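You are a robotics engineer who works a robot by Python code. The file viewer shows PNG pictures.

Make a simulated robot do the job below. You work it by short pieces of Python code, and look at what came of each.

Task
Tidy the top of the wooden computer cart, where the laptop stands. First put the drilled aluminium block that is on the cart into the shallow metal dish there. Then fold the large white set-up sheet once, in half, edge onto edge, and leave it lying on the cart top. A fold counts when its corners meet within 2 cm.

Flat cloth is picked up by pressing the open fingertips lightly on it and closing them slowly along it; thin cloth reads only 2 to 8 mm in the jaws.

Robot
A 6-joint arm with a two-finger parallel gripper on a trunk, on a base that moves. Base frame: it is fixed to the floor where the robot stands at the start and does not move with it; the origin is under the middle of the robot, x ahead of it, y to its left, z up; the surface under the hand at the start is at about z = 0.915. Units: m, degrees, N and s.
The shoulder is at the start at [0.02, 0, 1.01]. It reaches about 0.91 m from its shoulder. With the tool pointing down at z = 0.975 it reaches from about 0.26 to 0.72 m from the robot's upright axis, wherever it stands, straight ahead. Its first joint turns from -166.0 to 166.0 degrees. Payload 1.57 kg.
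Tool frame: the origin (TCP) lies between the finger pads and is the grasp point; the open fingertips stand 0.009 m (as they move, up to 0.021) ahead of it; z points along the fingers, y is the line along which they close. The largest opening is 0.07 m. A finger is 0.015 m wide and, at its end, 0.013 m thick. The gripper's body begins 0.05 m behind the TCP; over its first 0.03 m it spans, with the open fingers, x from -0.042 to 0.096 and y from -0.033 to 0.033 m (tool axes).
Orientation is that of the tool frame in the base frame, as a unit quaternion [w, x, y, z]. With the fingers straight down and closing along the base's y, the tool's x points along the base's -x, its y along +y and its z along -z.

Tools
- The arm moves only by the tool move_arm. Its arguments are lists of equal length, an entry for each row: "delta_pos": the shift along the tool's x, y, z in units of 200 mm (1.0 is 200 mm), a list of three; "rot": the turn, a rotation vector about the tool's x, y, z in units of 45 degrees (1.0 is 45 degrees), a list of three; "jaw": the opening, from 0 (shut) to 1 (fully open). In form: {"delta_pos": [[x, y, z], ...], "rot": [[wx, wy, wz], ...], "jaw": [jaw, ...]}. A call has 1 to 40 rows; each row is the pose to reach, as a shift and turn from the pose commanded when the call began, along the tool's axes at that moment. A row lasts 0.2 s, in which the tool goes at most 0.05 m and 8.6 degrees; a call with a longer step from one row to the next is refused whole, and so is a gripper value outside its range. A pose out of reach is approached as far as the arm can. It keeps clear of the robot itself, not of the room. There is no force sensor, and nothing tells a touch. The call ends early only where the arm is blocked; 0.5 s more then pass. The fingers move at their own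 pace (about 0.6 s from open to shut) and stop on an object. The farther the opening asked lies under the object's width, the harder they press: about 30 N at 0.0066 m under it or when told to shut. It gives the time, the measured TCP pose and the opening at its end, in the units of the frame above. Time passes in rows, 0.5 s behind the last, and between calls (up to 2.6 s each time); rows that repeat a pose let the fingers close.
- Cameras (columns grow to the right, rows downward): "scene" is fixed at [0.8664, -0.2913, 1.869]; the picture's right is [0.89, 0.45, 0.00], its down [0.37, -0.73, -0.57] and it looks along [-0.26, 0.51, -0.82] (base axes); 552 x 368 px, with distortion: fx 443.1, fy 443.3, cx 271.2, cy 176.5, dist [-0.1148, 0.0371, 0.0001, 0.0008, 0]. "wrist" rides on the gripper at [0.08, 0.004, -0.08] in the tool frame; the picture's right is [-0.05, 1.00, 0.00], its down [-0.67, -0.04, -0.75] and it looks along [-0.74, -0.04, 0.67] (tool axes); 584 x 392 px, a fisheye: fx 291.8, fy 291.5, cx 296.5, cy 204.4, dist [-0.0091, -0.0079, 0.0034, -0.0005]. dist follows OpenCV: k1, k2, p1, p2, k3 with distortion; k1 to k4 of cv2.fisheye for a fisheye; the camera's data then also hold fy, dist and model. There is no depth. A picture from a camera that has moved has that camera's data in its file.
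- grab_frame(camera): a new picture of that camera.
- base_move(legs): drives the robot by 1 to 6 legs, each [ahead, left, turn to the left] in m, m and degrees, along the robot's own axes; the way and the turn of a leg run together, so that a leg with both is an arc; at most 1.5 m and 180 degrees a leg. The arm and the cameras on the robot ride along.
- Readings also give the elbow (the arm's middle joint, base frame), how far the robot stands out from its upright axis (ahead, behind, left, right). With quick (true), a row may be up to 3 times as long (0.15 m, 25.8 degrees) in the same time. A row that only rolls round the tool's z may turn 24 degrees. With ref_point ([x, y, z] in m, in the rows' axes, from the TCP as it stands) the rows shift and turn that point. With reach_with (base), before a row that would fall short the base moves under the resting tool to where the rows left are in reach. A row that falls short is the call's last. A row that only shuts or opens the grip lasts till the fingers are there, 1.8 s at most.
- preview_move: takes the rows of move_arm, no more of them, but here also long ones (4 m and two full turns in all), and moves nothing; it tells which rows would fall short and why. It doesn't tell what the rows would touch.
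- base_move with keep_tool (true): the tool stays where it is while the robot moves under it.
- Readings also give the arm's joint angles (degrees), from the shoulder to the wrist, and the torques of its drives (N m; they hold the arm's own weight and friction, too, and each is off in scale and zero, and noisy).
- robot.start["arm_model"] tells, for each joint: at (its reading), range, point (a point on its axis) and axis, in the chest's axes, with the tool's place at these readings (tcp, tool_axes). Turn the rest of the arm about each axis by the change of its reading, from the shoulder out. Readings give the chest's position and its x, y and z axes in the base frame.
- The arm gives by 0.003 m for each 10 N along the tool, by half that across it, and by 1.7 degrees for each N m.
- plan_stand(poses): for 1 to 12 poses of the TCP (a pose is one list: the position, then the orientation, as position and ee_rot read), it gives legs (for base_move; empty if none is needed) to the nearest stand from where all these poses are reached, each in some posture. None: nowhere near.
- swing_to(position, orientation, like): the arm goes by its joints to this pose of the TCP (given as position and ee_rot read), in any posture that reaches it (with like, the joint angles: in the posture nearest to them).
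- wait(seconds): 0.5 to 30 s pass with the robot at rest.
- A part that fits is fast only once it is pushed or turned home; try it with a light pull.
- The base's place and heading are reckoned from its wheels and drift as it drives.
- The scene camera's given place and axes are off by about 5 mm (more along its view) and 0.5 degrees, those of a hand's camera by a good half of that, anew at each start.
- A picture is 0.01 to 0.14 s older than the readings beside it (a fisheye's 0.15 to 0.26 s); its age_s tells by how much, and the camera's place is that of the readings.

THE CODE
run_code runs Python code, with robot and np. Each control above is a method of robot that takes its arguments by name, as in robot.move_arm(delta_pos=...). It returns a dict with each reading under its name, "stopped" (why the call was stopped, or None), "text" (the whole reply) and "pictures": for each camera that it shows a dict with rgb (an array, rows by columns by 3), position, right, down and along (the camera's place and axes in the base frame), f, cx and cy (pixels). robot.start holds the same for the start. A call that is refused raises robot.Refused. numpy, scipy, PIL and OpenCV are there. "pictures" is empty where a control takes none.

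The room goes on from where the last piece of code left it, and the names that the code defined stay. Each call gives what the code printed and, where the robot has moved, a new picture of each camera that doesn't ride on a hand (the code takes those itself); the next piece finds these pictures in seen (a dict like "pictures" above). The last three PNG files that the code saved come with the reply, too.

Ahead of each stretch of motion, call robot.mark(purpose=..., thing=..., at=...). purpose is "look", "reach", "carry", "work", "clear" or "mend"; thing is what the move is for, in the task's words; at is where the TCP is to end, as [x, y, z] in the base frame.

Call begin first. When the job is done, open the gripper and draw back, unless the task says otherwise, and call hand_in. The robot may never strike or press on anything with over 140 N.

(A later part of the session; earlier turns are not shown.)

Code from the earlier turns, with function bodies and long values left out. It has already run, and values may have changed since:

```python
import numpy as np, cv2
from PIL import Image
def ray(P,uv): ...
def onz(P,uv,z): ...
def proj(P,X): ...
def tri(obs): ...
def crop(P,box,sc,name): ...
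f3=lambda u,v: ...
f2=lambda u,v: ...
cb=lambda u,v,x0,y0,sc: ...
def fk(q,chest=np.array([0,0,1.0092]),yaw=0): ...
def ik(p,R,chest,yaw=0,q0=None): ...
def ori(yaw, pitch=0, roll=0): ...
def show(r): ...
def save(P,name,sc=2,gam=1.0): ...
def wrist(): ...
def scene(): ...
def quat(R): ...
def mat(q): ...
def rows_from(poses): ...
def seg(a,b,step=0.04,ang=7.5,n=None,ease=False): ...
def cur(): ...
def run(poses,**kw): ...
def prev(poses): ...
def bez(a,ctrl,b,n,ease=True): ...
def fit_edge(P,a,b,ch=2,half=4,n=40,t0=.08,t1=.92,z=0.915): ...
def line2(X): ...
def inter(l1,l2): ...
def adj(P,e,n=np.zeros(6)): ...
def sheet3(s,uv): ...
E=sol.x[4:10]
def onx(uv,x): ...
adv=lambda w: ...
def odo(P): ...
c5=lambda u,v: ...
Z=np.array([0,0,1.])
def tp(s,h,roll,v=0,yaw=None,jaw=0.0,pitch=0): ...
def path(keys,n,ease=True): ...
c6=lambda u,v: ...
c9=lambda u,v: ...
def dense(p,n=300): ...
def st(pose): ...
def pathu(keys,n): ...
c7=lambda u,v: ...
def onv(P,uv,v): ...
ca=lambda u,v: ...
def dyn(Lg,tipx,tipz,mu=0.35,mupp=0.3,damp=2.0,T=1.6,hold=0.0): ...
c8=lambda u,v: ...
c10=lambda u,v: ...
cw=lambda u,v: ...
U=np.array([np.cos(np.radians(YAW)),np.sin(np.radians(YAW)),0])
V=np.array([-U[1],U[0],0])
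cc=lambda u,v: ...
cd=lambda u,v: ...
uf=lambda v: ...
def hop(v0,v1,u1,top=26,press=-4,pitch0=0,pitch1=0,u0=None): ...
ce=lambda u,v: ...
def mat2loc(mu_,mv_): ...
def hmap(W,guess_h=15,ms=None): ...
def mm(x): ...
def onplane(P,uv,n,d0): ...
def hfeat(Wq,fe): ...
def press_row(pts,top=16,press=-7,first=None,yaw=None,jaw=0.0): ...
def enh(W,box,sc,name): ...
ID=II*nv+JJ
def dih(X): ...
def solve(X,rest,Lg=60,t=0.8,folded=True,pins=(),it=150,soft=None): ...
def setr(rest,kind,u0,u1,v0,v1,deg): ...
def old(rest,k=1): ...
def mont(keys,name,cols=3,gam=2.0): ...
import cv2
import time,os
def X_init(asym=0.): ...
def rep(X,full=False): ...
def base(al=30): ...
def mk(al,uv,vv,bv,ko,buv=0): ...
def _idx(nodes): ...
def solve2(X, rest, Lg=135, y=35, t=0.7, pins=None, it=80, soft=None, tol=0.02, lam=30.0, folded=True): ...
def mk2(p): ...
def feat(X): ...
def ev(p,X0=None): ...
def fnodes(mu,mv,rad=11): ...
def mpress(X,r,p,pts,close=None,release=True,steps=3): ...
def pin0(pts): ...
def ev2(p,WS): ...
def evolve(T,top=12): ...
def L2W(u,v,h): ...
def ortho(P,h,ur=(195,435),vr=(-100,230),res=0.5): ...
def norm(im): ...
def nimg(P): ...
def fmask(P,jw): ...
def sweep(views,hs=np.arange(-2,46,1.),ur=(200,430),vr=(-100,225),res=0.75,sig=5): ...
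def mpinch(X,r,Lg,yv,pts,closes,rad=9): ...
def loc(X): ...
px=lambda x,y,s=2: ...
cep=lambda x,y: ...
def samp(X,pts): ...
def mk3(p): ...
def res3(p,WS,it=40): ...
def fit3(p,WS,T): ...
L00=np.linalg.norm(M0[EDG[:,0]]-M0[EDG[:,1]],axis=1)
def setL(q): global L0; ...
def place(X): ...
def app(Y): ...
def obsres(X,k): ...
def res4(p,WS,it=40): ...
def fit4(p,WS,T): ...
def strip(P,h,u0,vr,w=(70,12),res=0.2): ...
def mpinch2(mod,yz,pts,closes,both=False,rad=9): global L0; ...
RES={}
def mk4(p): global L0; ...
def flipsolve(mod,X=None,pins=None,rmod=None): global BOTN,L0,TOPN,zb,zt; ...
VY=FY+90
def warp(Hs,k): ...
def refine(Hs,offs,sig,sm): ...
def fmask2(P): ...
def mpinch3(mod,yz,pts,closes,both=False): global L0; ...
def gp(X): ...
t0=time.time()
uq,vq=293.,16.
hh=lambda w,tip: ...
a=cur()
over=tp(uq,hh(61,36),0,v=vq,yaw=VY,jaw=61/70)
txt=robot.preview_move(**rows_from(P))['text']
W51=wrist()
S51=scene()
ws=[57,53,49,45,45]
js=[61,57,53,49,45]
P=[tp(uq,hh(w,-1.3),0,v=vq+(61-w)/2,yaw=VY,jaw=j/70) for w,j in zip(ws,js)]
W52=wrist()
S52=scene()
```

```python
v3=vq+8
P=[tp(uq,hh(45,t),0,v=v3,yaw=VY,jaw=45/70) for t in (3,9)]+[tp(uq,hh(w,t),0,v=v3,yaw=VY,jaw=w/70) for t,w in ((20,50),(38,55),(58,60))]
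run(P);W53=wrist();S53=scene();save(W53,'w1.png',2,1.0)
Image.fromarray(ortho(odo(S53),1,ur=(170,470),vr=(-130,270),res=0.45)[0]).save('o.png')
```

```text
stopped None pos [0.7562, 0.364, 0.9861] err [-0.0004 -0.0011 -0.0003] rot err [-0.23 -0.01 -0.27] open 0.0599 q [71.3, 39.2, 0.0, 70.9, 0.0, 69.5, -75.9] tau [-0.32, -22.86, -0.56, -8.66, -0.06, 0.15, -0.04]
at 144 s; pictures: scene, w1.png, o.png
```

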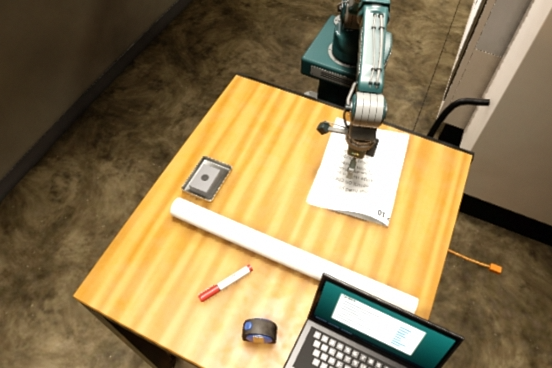

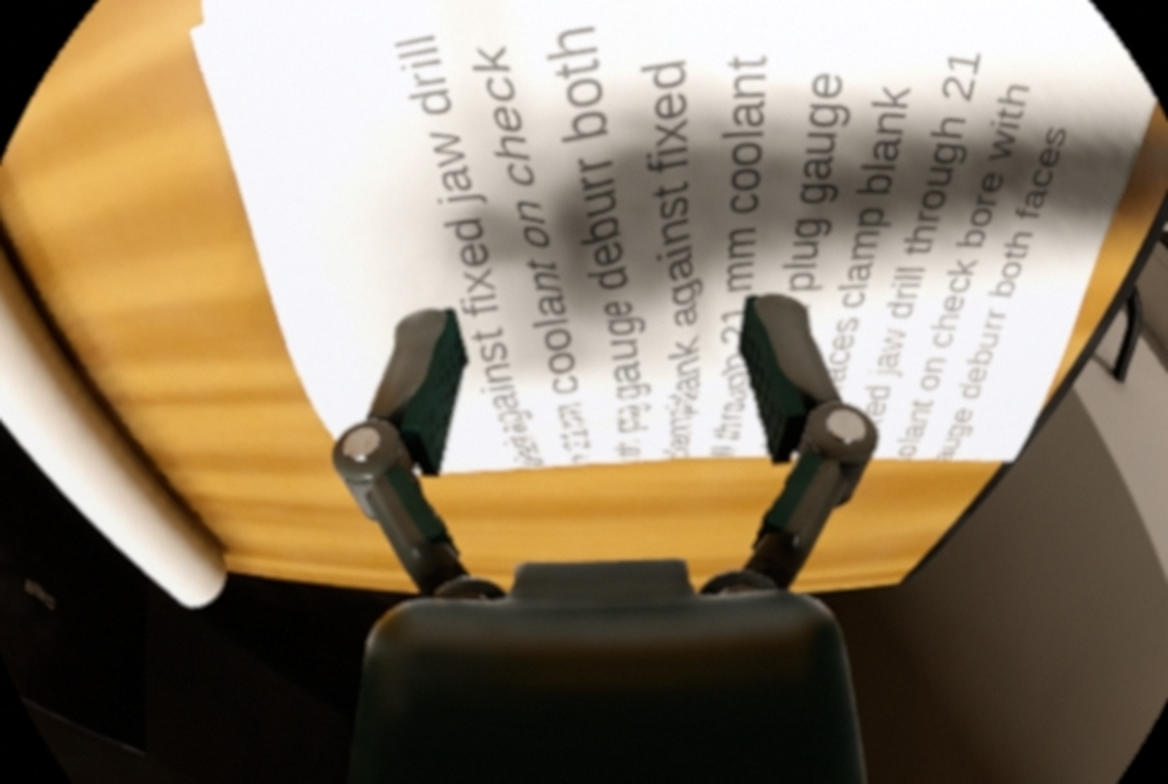

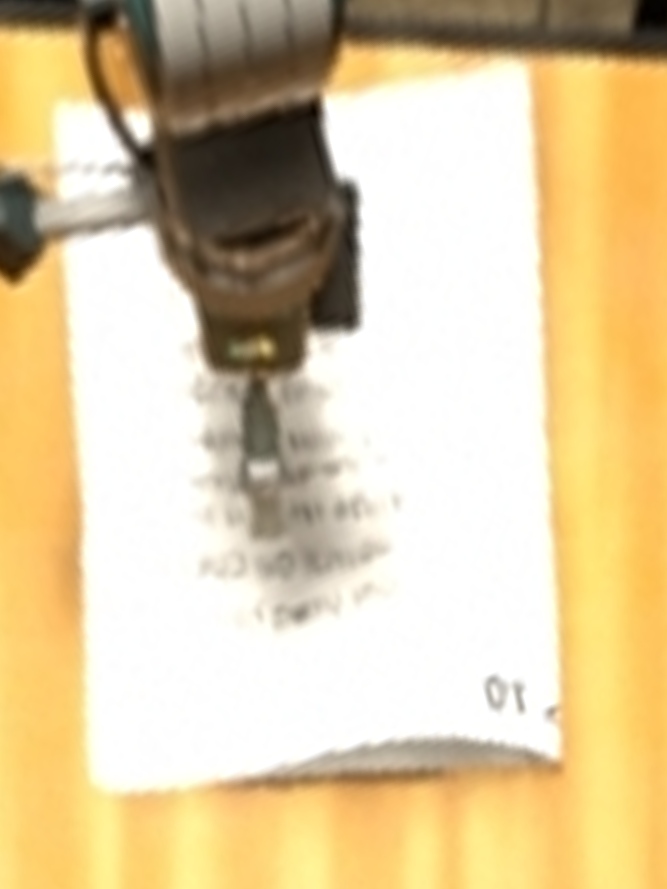

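```python
a=cur();m1=tp(205,72,0,v=95,yaw=VY,jaw=1.0);m2=tp(170,105,0,v=265,yaw=VY-15,jaw=1.0)
P1=bez(a,[a[0]+Z*0.02-U*0.02],m1,4);P2=seg(m1,m2,n=5)
txt=robot.preview_move(**rows_from(P1+P2))['text'];print(txt);assert 'every row' in txt
robot.mark(purpose='clear',thing='set-up sheet',at=m2[0].tolist())
run(P1);W54=wrist();S54=scene()
run(P2);W55=wrist();S55=scene()
save(W54,'w1.png',3,1.0);save(W55,'w2.png',3,1.0)
Image.fromarray(ortho(odo(S55),1,ur=(170,470),vr=(-130,270),res=0.45)[0]).save('o.png')
```

```text
every row is in reach
stopped None pos [0.6614, 0.4303, 1.0079] err [-0.0031 -0.0005  0.0004] rot err [-0.34 -0.13  0.07] open 0.0678 q [78.9, 24.1, 0.0, 92.2, 0.1, 63.3, -84.0] tau [-0.75, -18.57, -0.46, -8.57, -0.12, 0.24, -0.02]
stopped None pos [0.6184, 0.6007, 1.0407] err [-0.0011  0.0023  0.0002] rot err [ 0.09 -0.24 -0.3 ] open 0.0678 q [80.7, -3.4, 0.0, 122.6, 0.3, 60.8, -70.5] tau [-0.53, -8.9, -0.57, -8.43, -0.04, 0.2, -0.03]
at 147 s; pictures: scene, w1.png, w2.png, o.png
```

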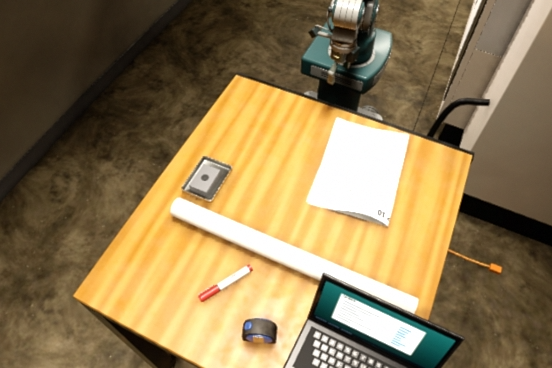

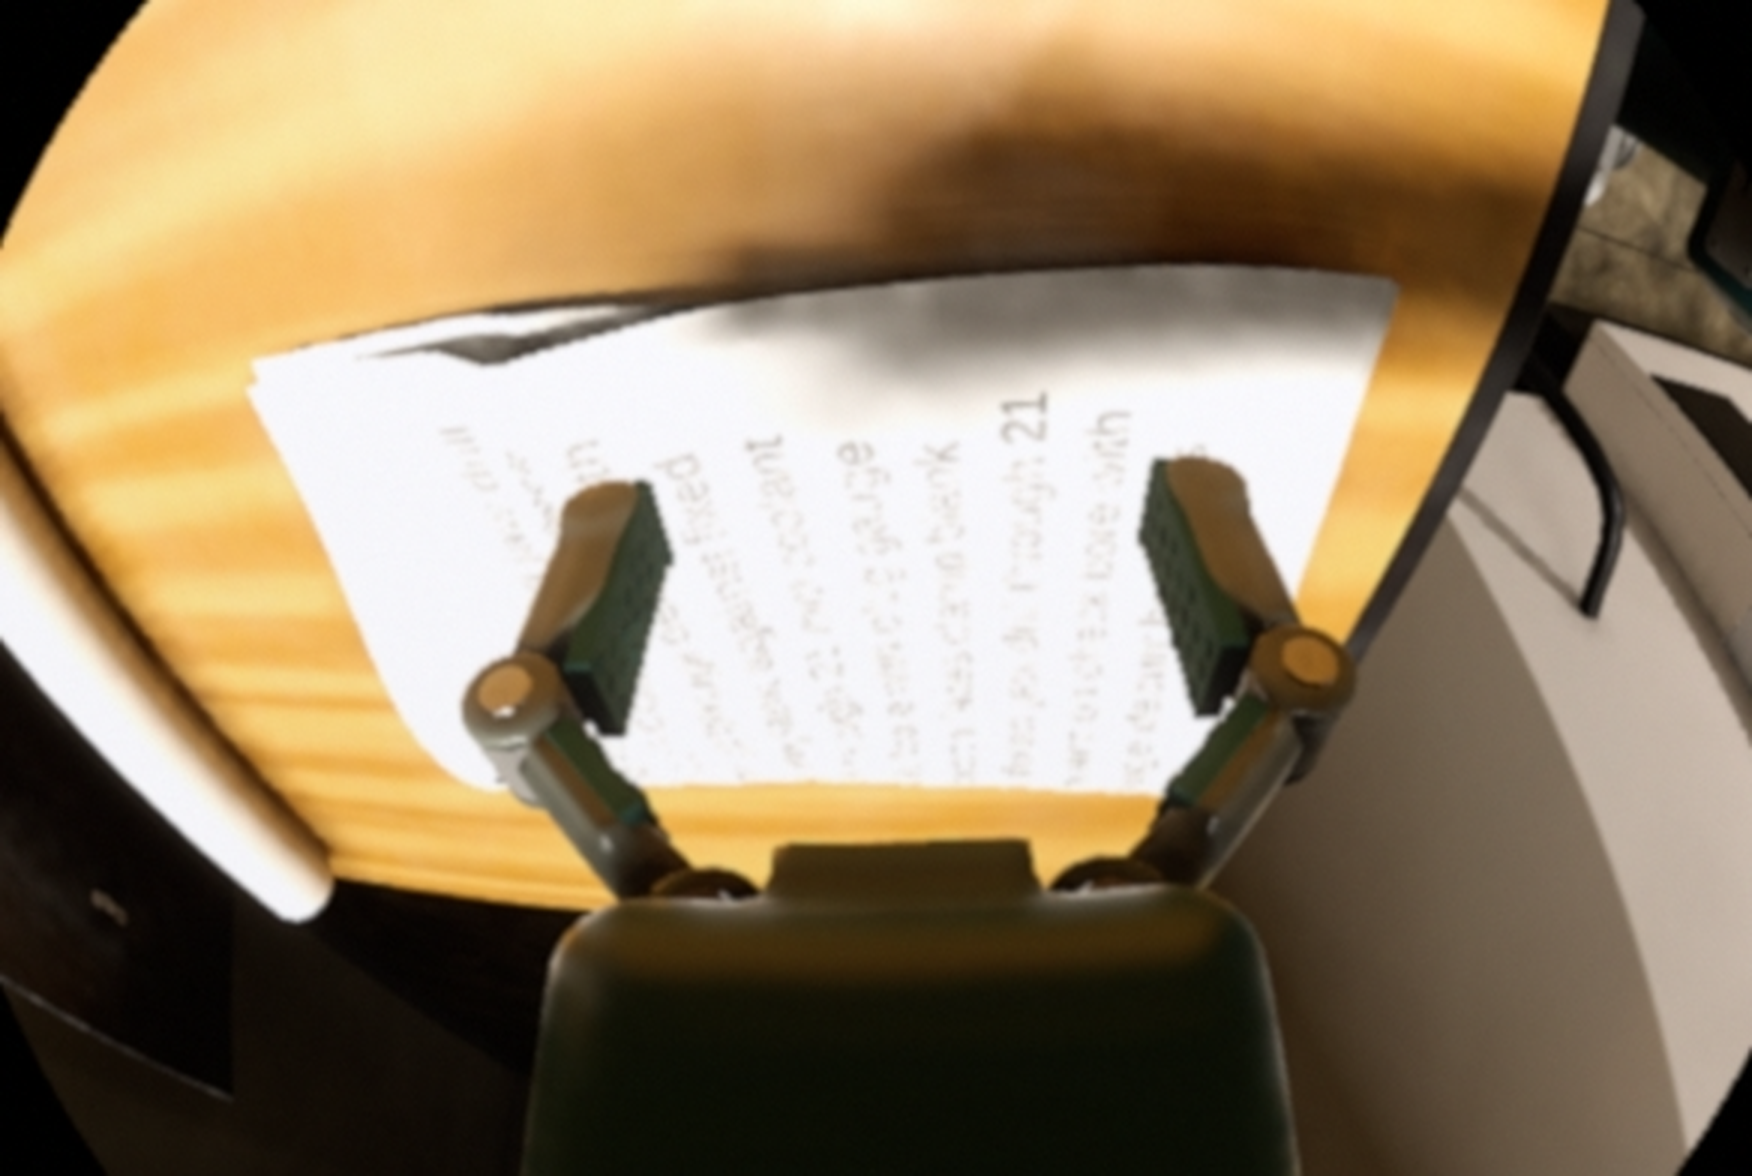

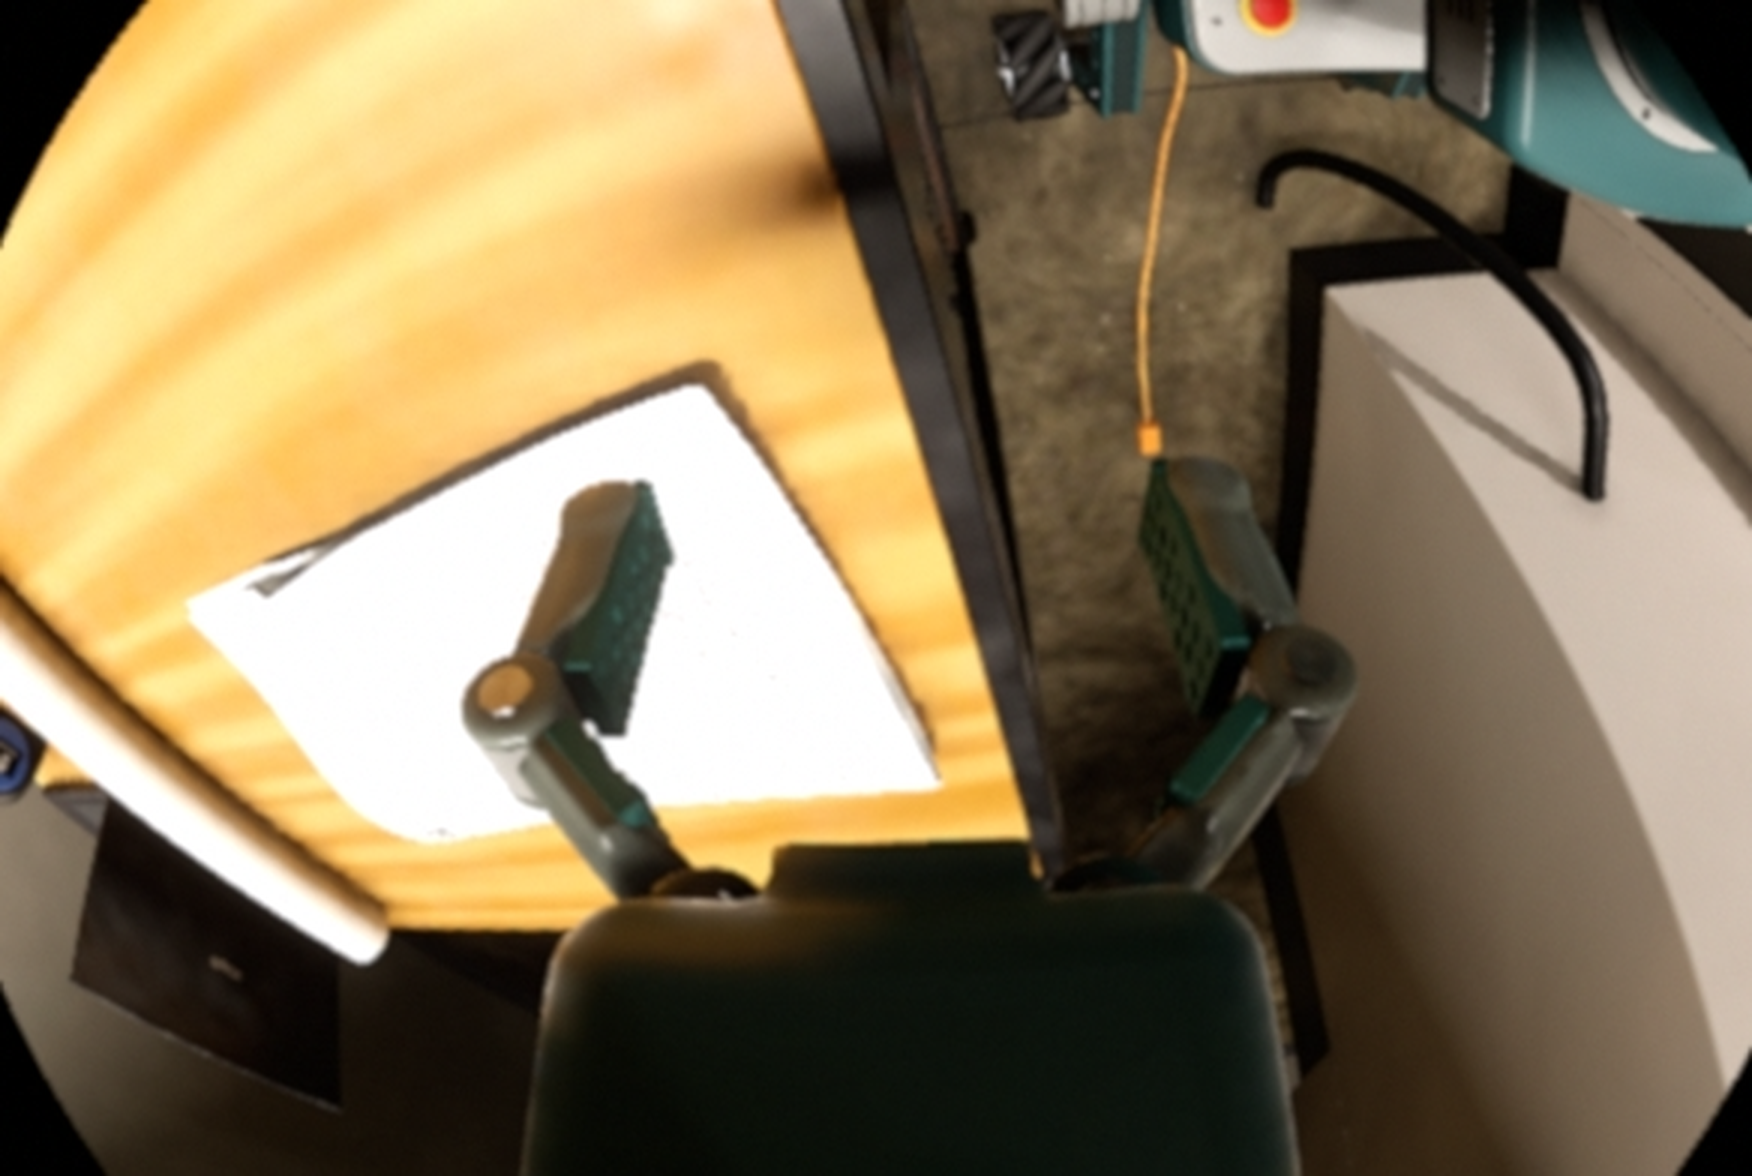

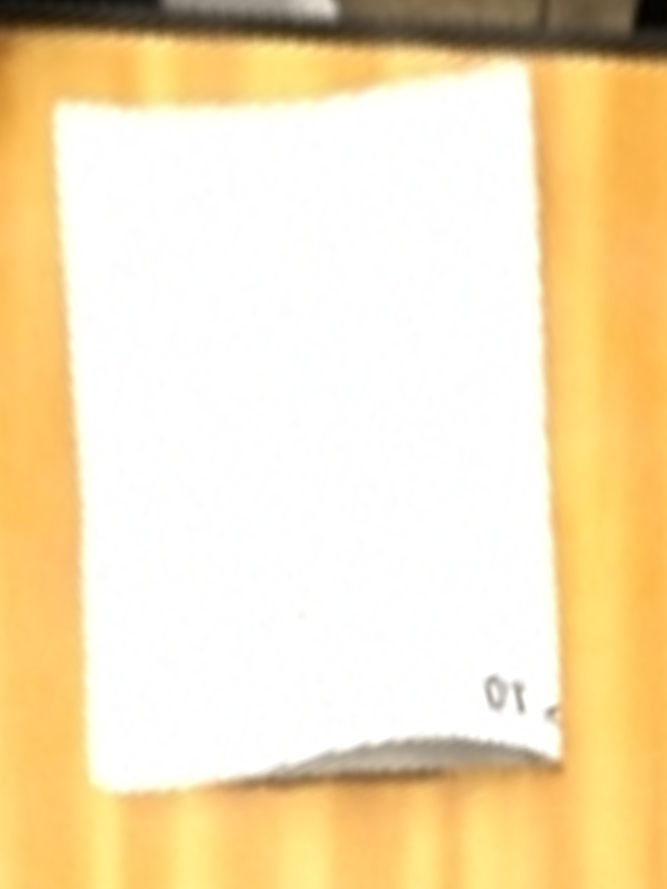

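```python
def z_(P,x,y,r=16,s=12):return cv2.resize(P['rgb'][max(y-r,0):max(y-r,0)+2*r,x-r:x+r],None,fx=s,fy=s,interpolation=cv2.INTER_CUBIC)
Image.fromarray(np.vstack([np.hstack([z_(W53,98,16),z_(W54,84,124),z_(W55,63,202),z_(S55,310,202)]),np.hstack([z_(W54,464,95),z_(W55,232,130),z_(S55,337,119),z_(S55,206,178,32,6)])])).save('o.png')
A53,A54,A55=[adj(w,E) for w in (W53,W54,W55)]
xt,e=tri([(A53,px(190,32)),(A54,px(246,387,3)),(A55,px(188,618,3))]);print('right top',loc(xt),e)
xb,e=tri([(A54,px(253,360,3)),(A55,px(188,601,3))]);print('right bottom',loc(xb),e,'gap',np.linalg.norm(xt-xb)*1000)
print('on the cart plane',loc(onz(A54,[px(253,360,3),px(246,387,3)],0.917)))
xl,e=tri([(A54,px(1398,283,3)),(A55,px(700,383,3))]);print('left',loc(xl),e)
Image.fromarray(np.hstack([cv2.resize(robot.start['pictures']['scene']['rgb'],None,fx=1.6,fy=1.6),cv2.resize(scene()['rgb'],None,fx=1.6,fy=1.6)])).save('s.png')
```

```text
right top [[216.  -88.7  -1.6]] [0.0007, 0.0013, 0.0014]
right bottom [[210.3 -84.8  -6.2]] [0.0013, 0.0013] gap 8.241324009380262
on the cart plane [[204.9 -76.1   2. ]
 [212.7 -83.6   2. ]]
left [[196.8 206.7   9.4]] [0.0004, 0.0004]
at 147 s; pictures: o.png, s.png
```

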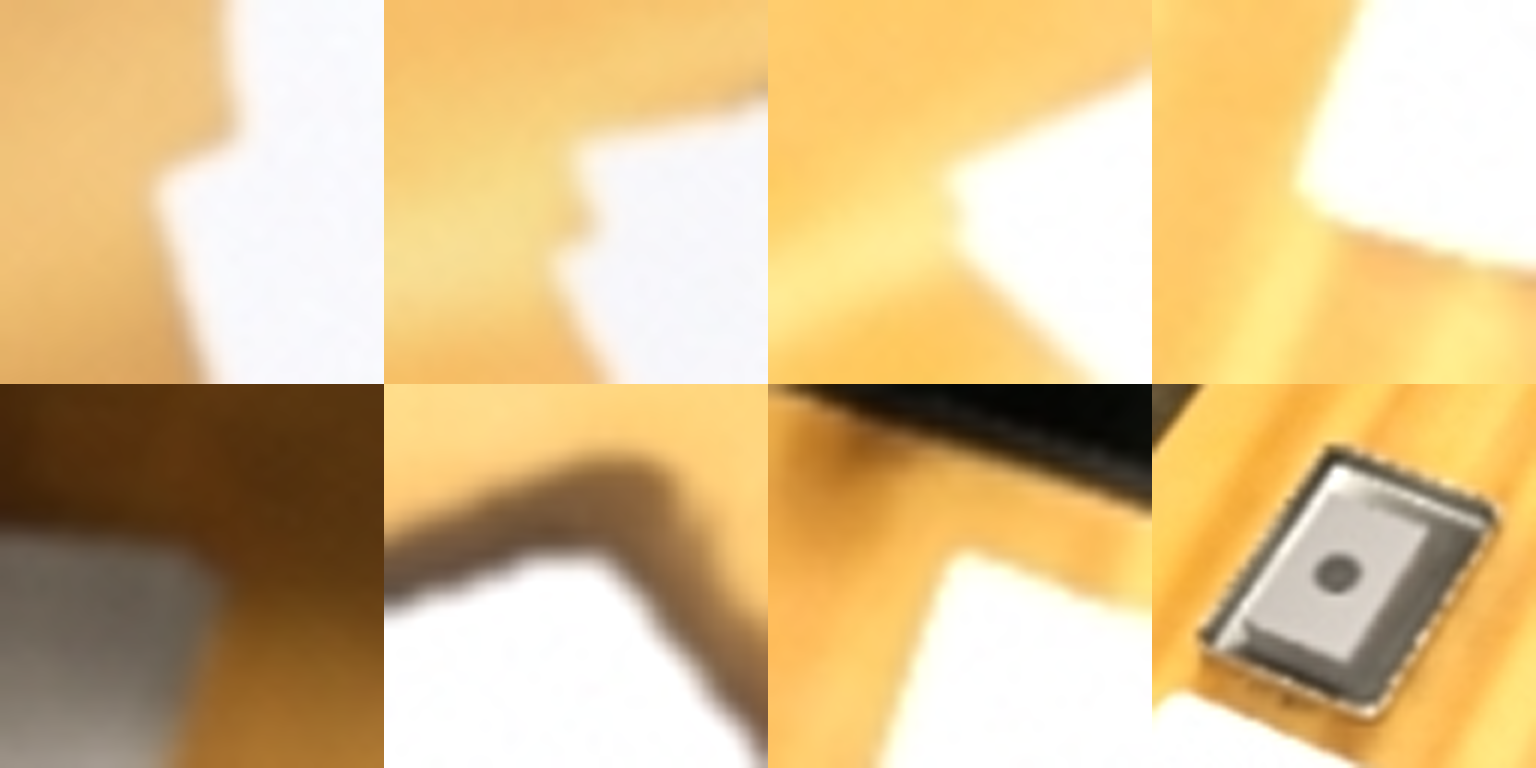

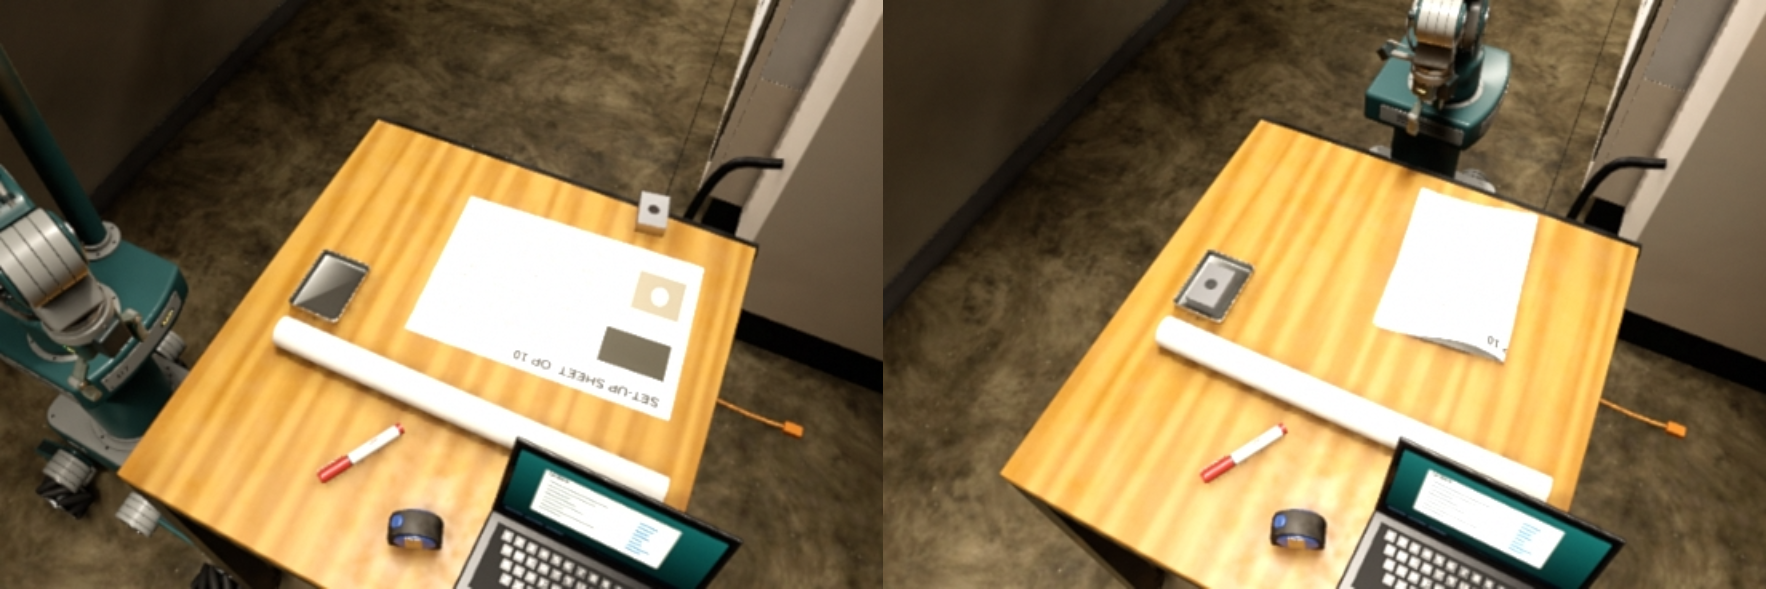

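```python
r=robot.wait(seconds=5);W56=wrist();S56=scene();print(r['opening'])
Image.fromarray(np.vstack([np.hstack([z_(W55,63,202),z_(W55,232,130),z_(S55,312,202),z_(S55,337,119)]),np.hstack([z_(W56,63,202),z_(W56,232,130),z_(S56,312,202),z_(S56,337,119)])])).save('o4.png')
```

```text
0.0678
at 152 s; pictures: scene, o4.png
```

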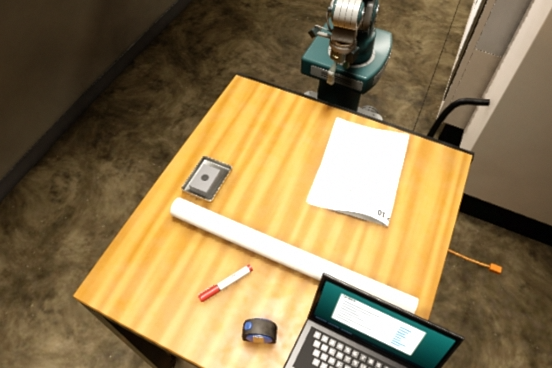

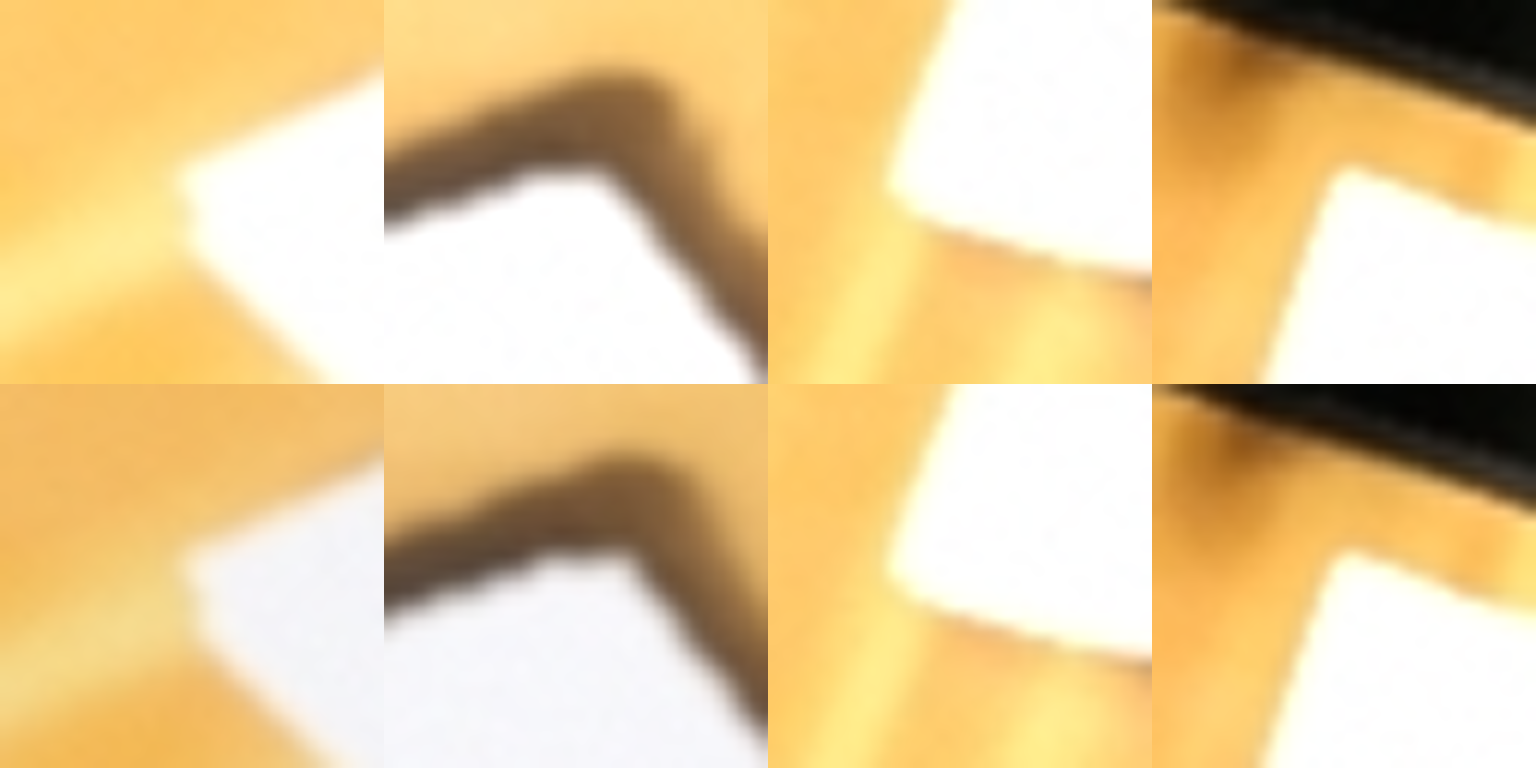

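Request:
hand_in()

```text
Handed in.
```

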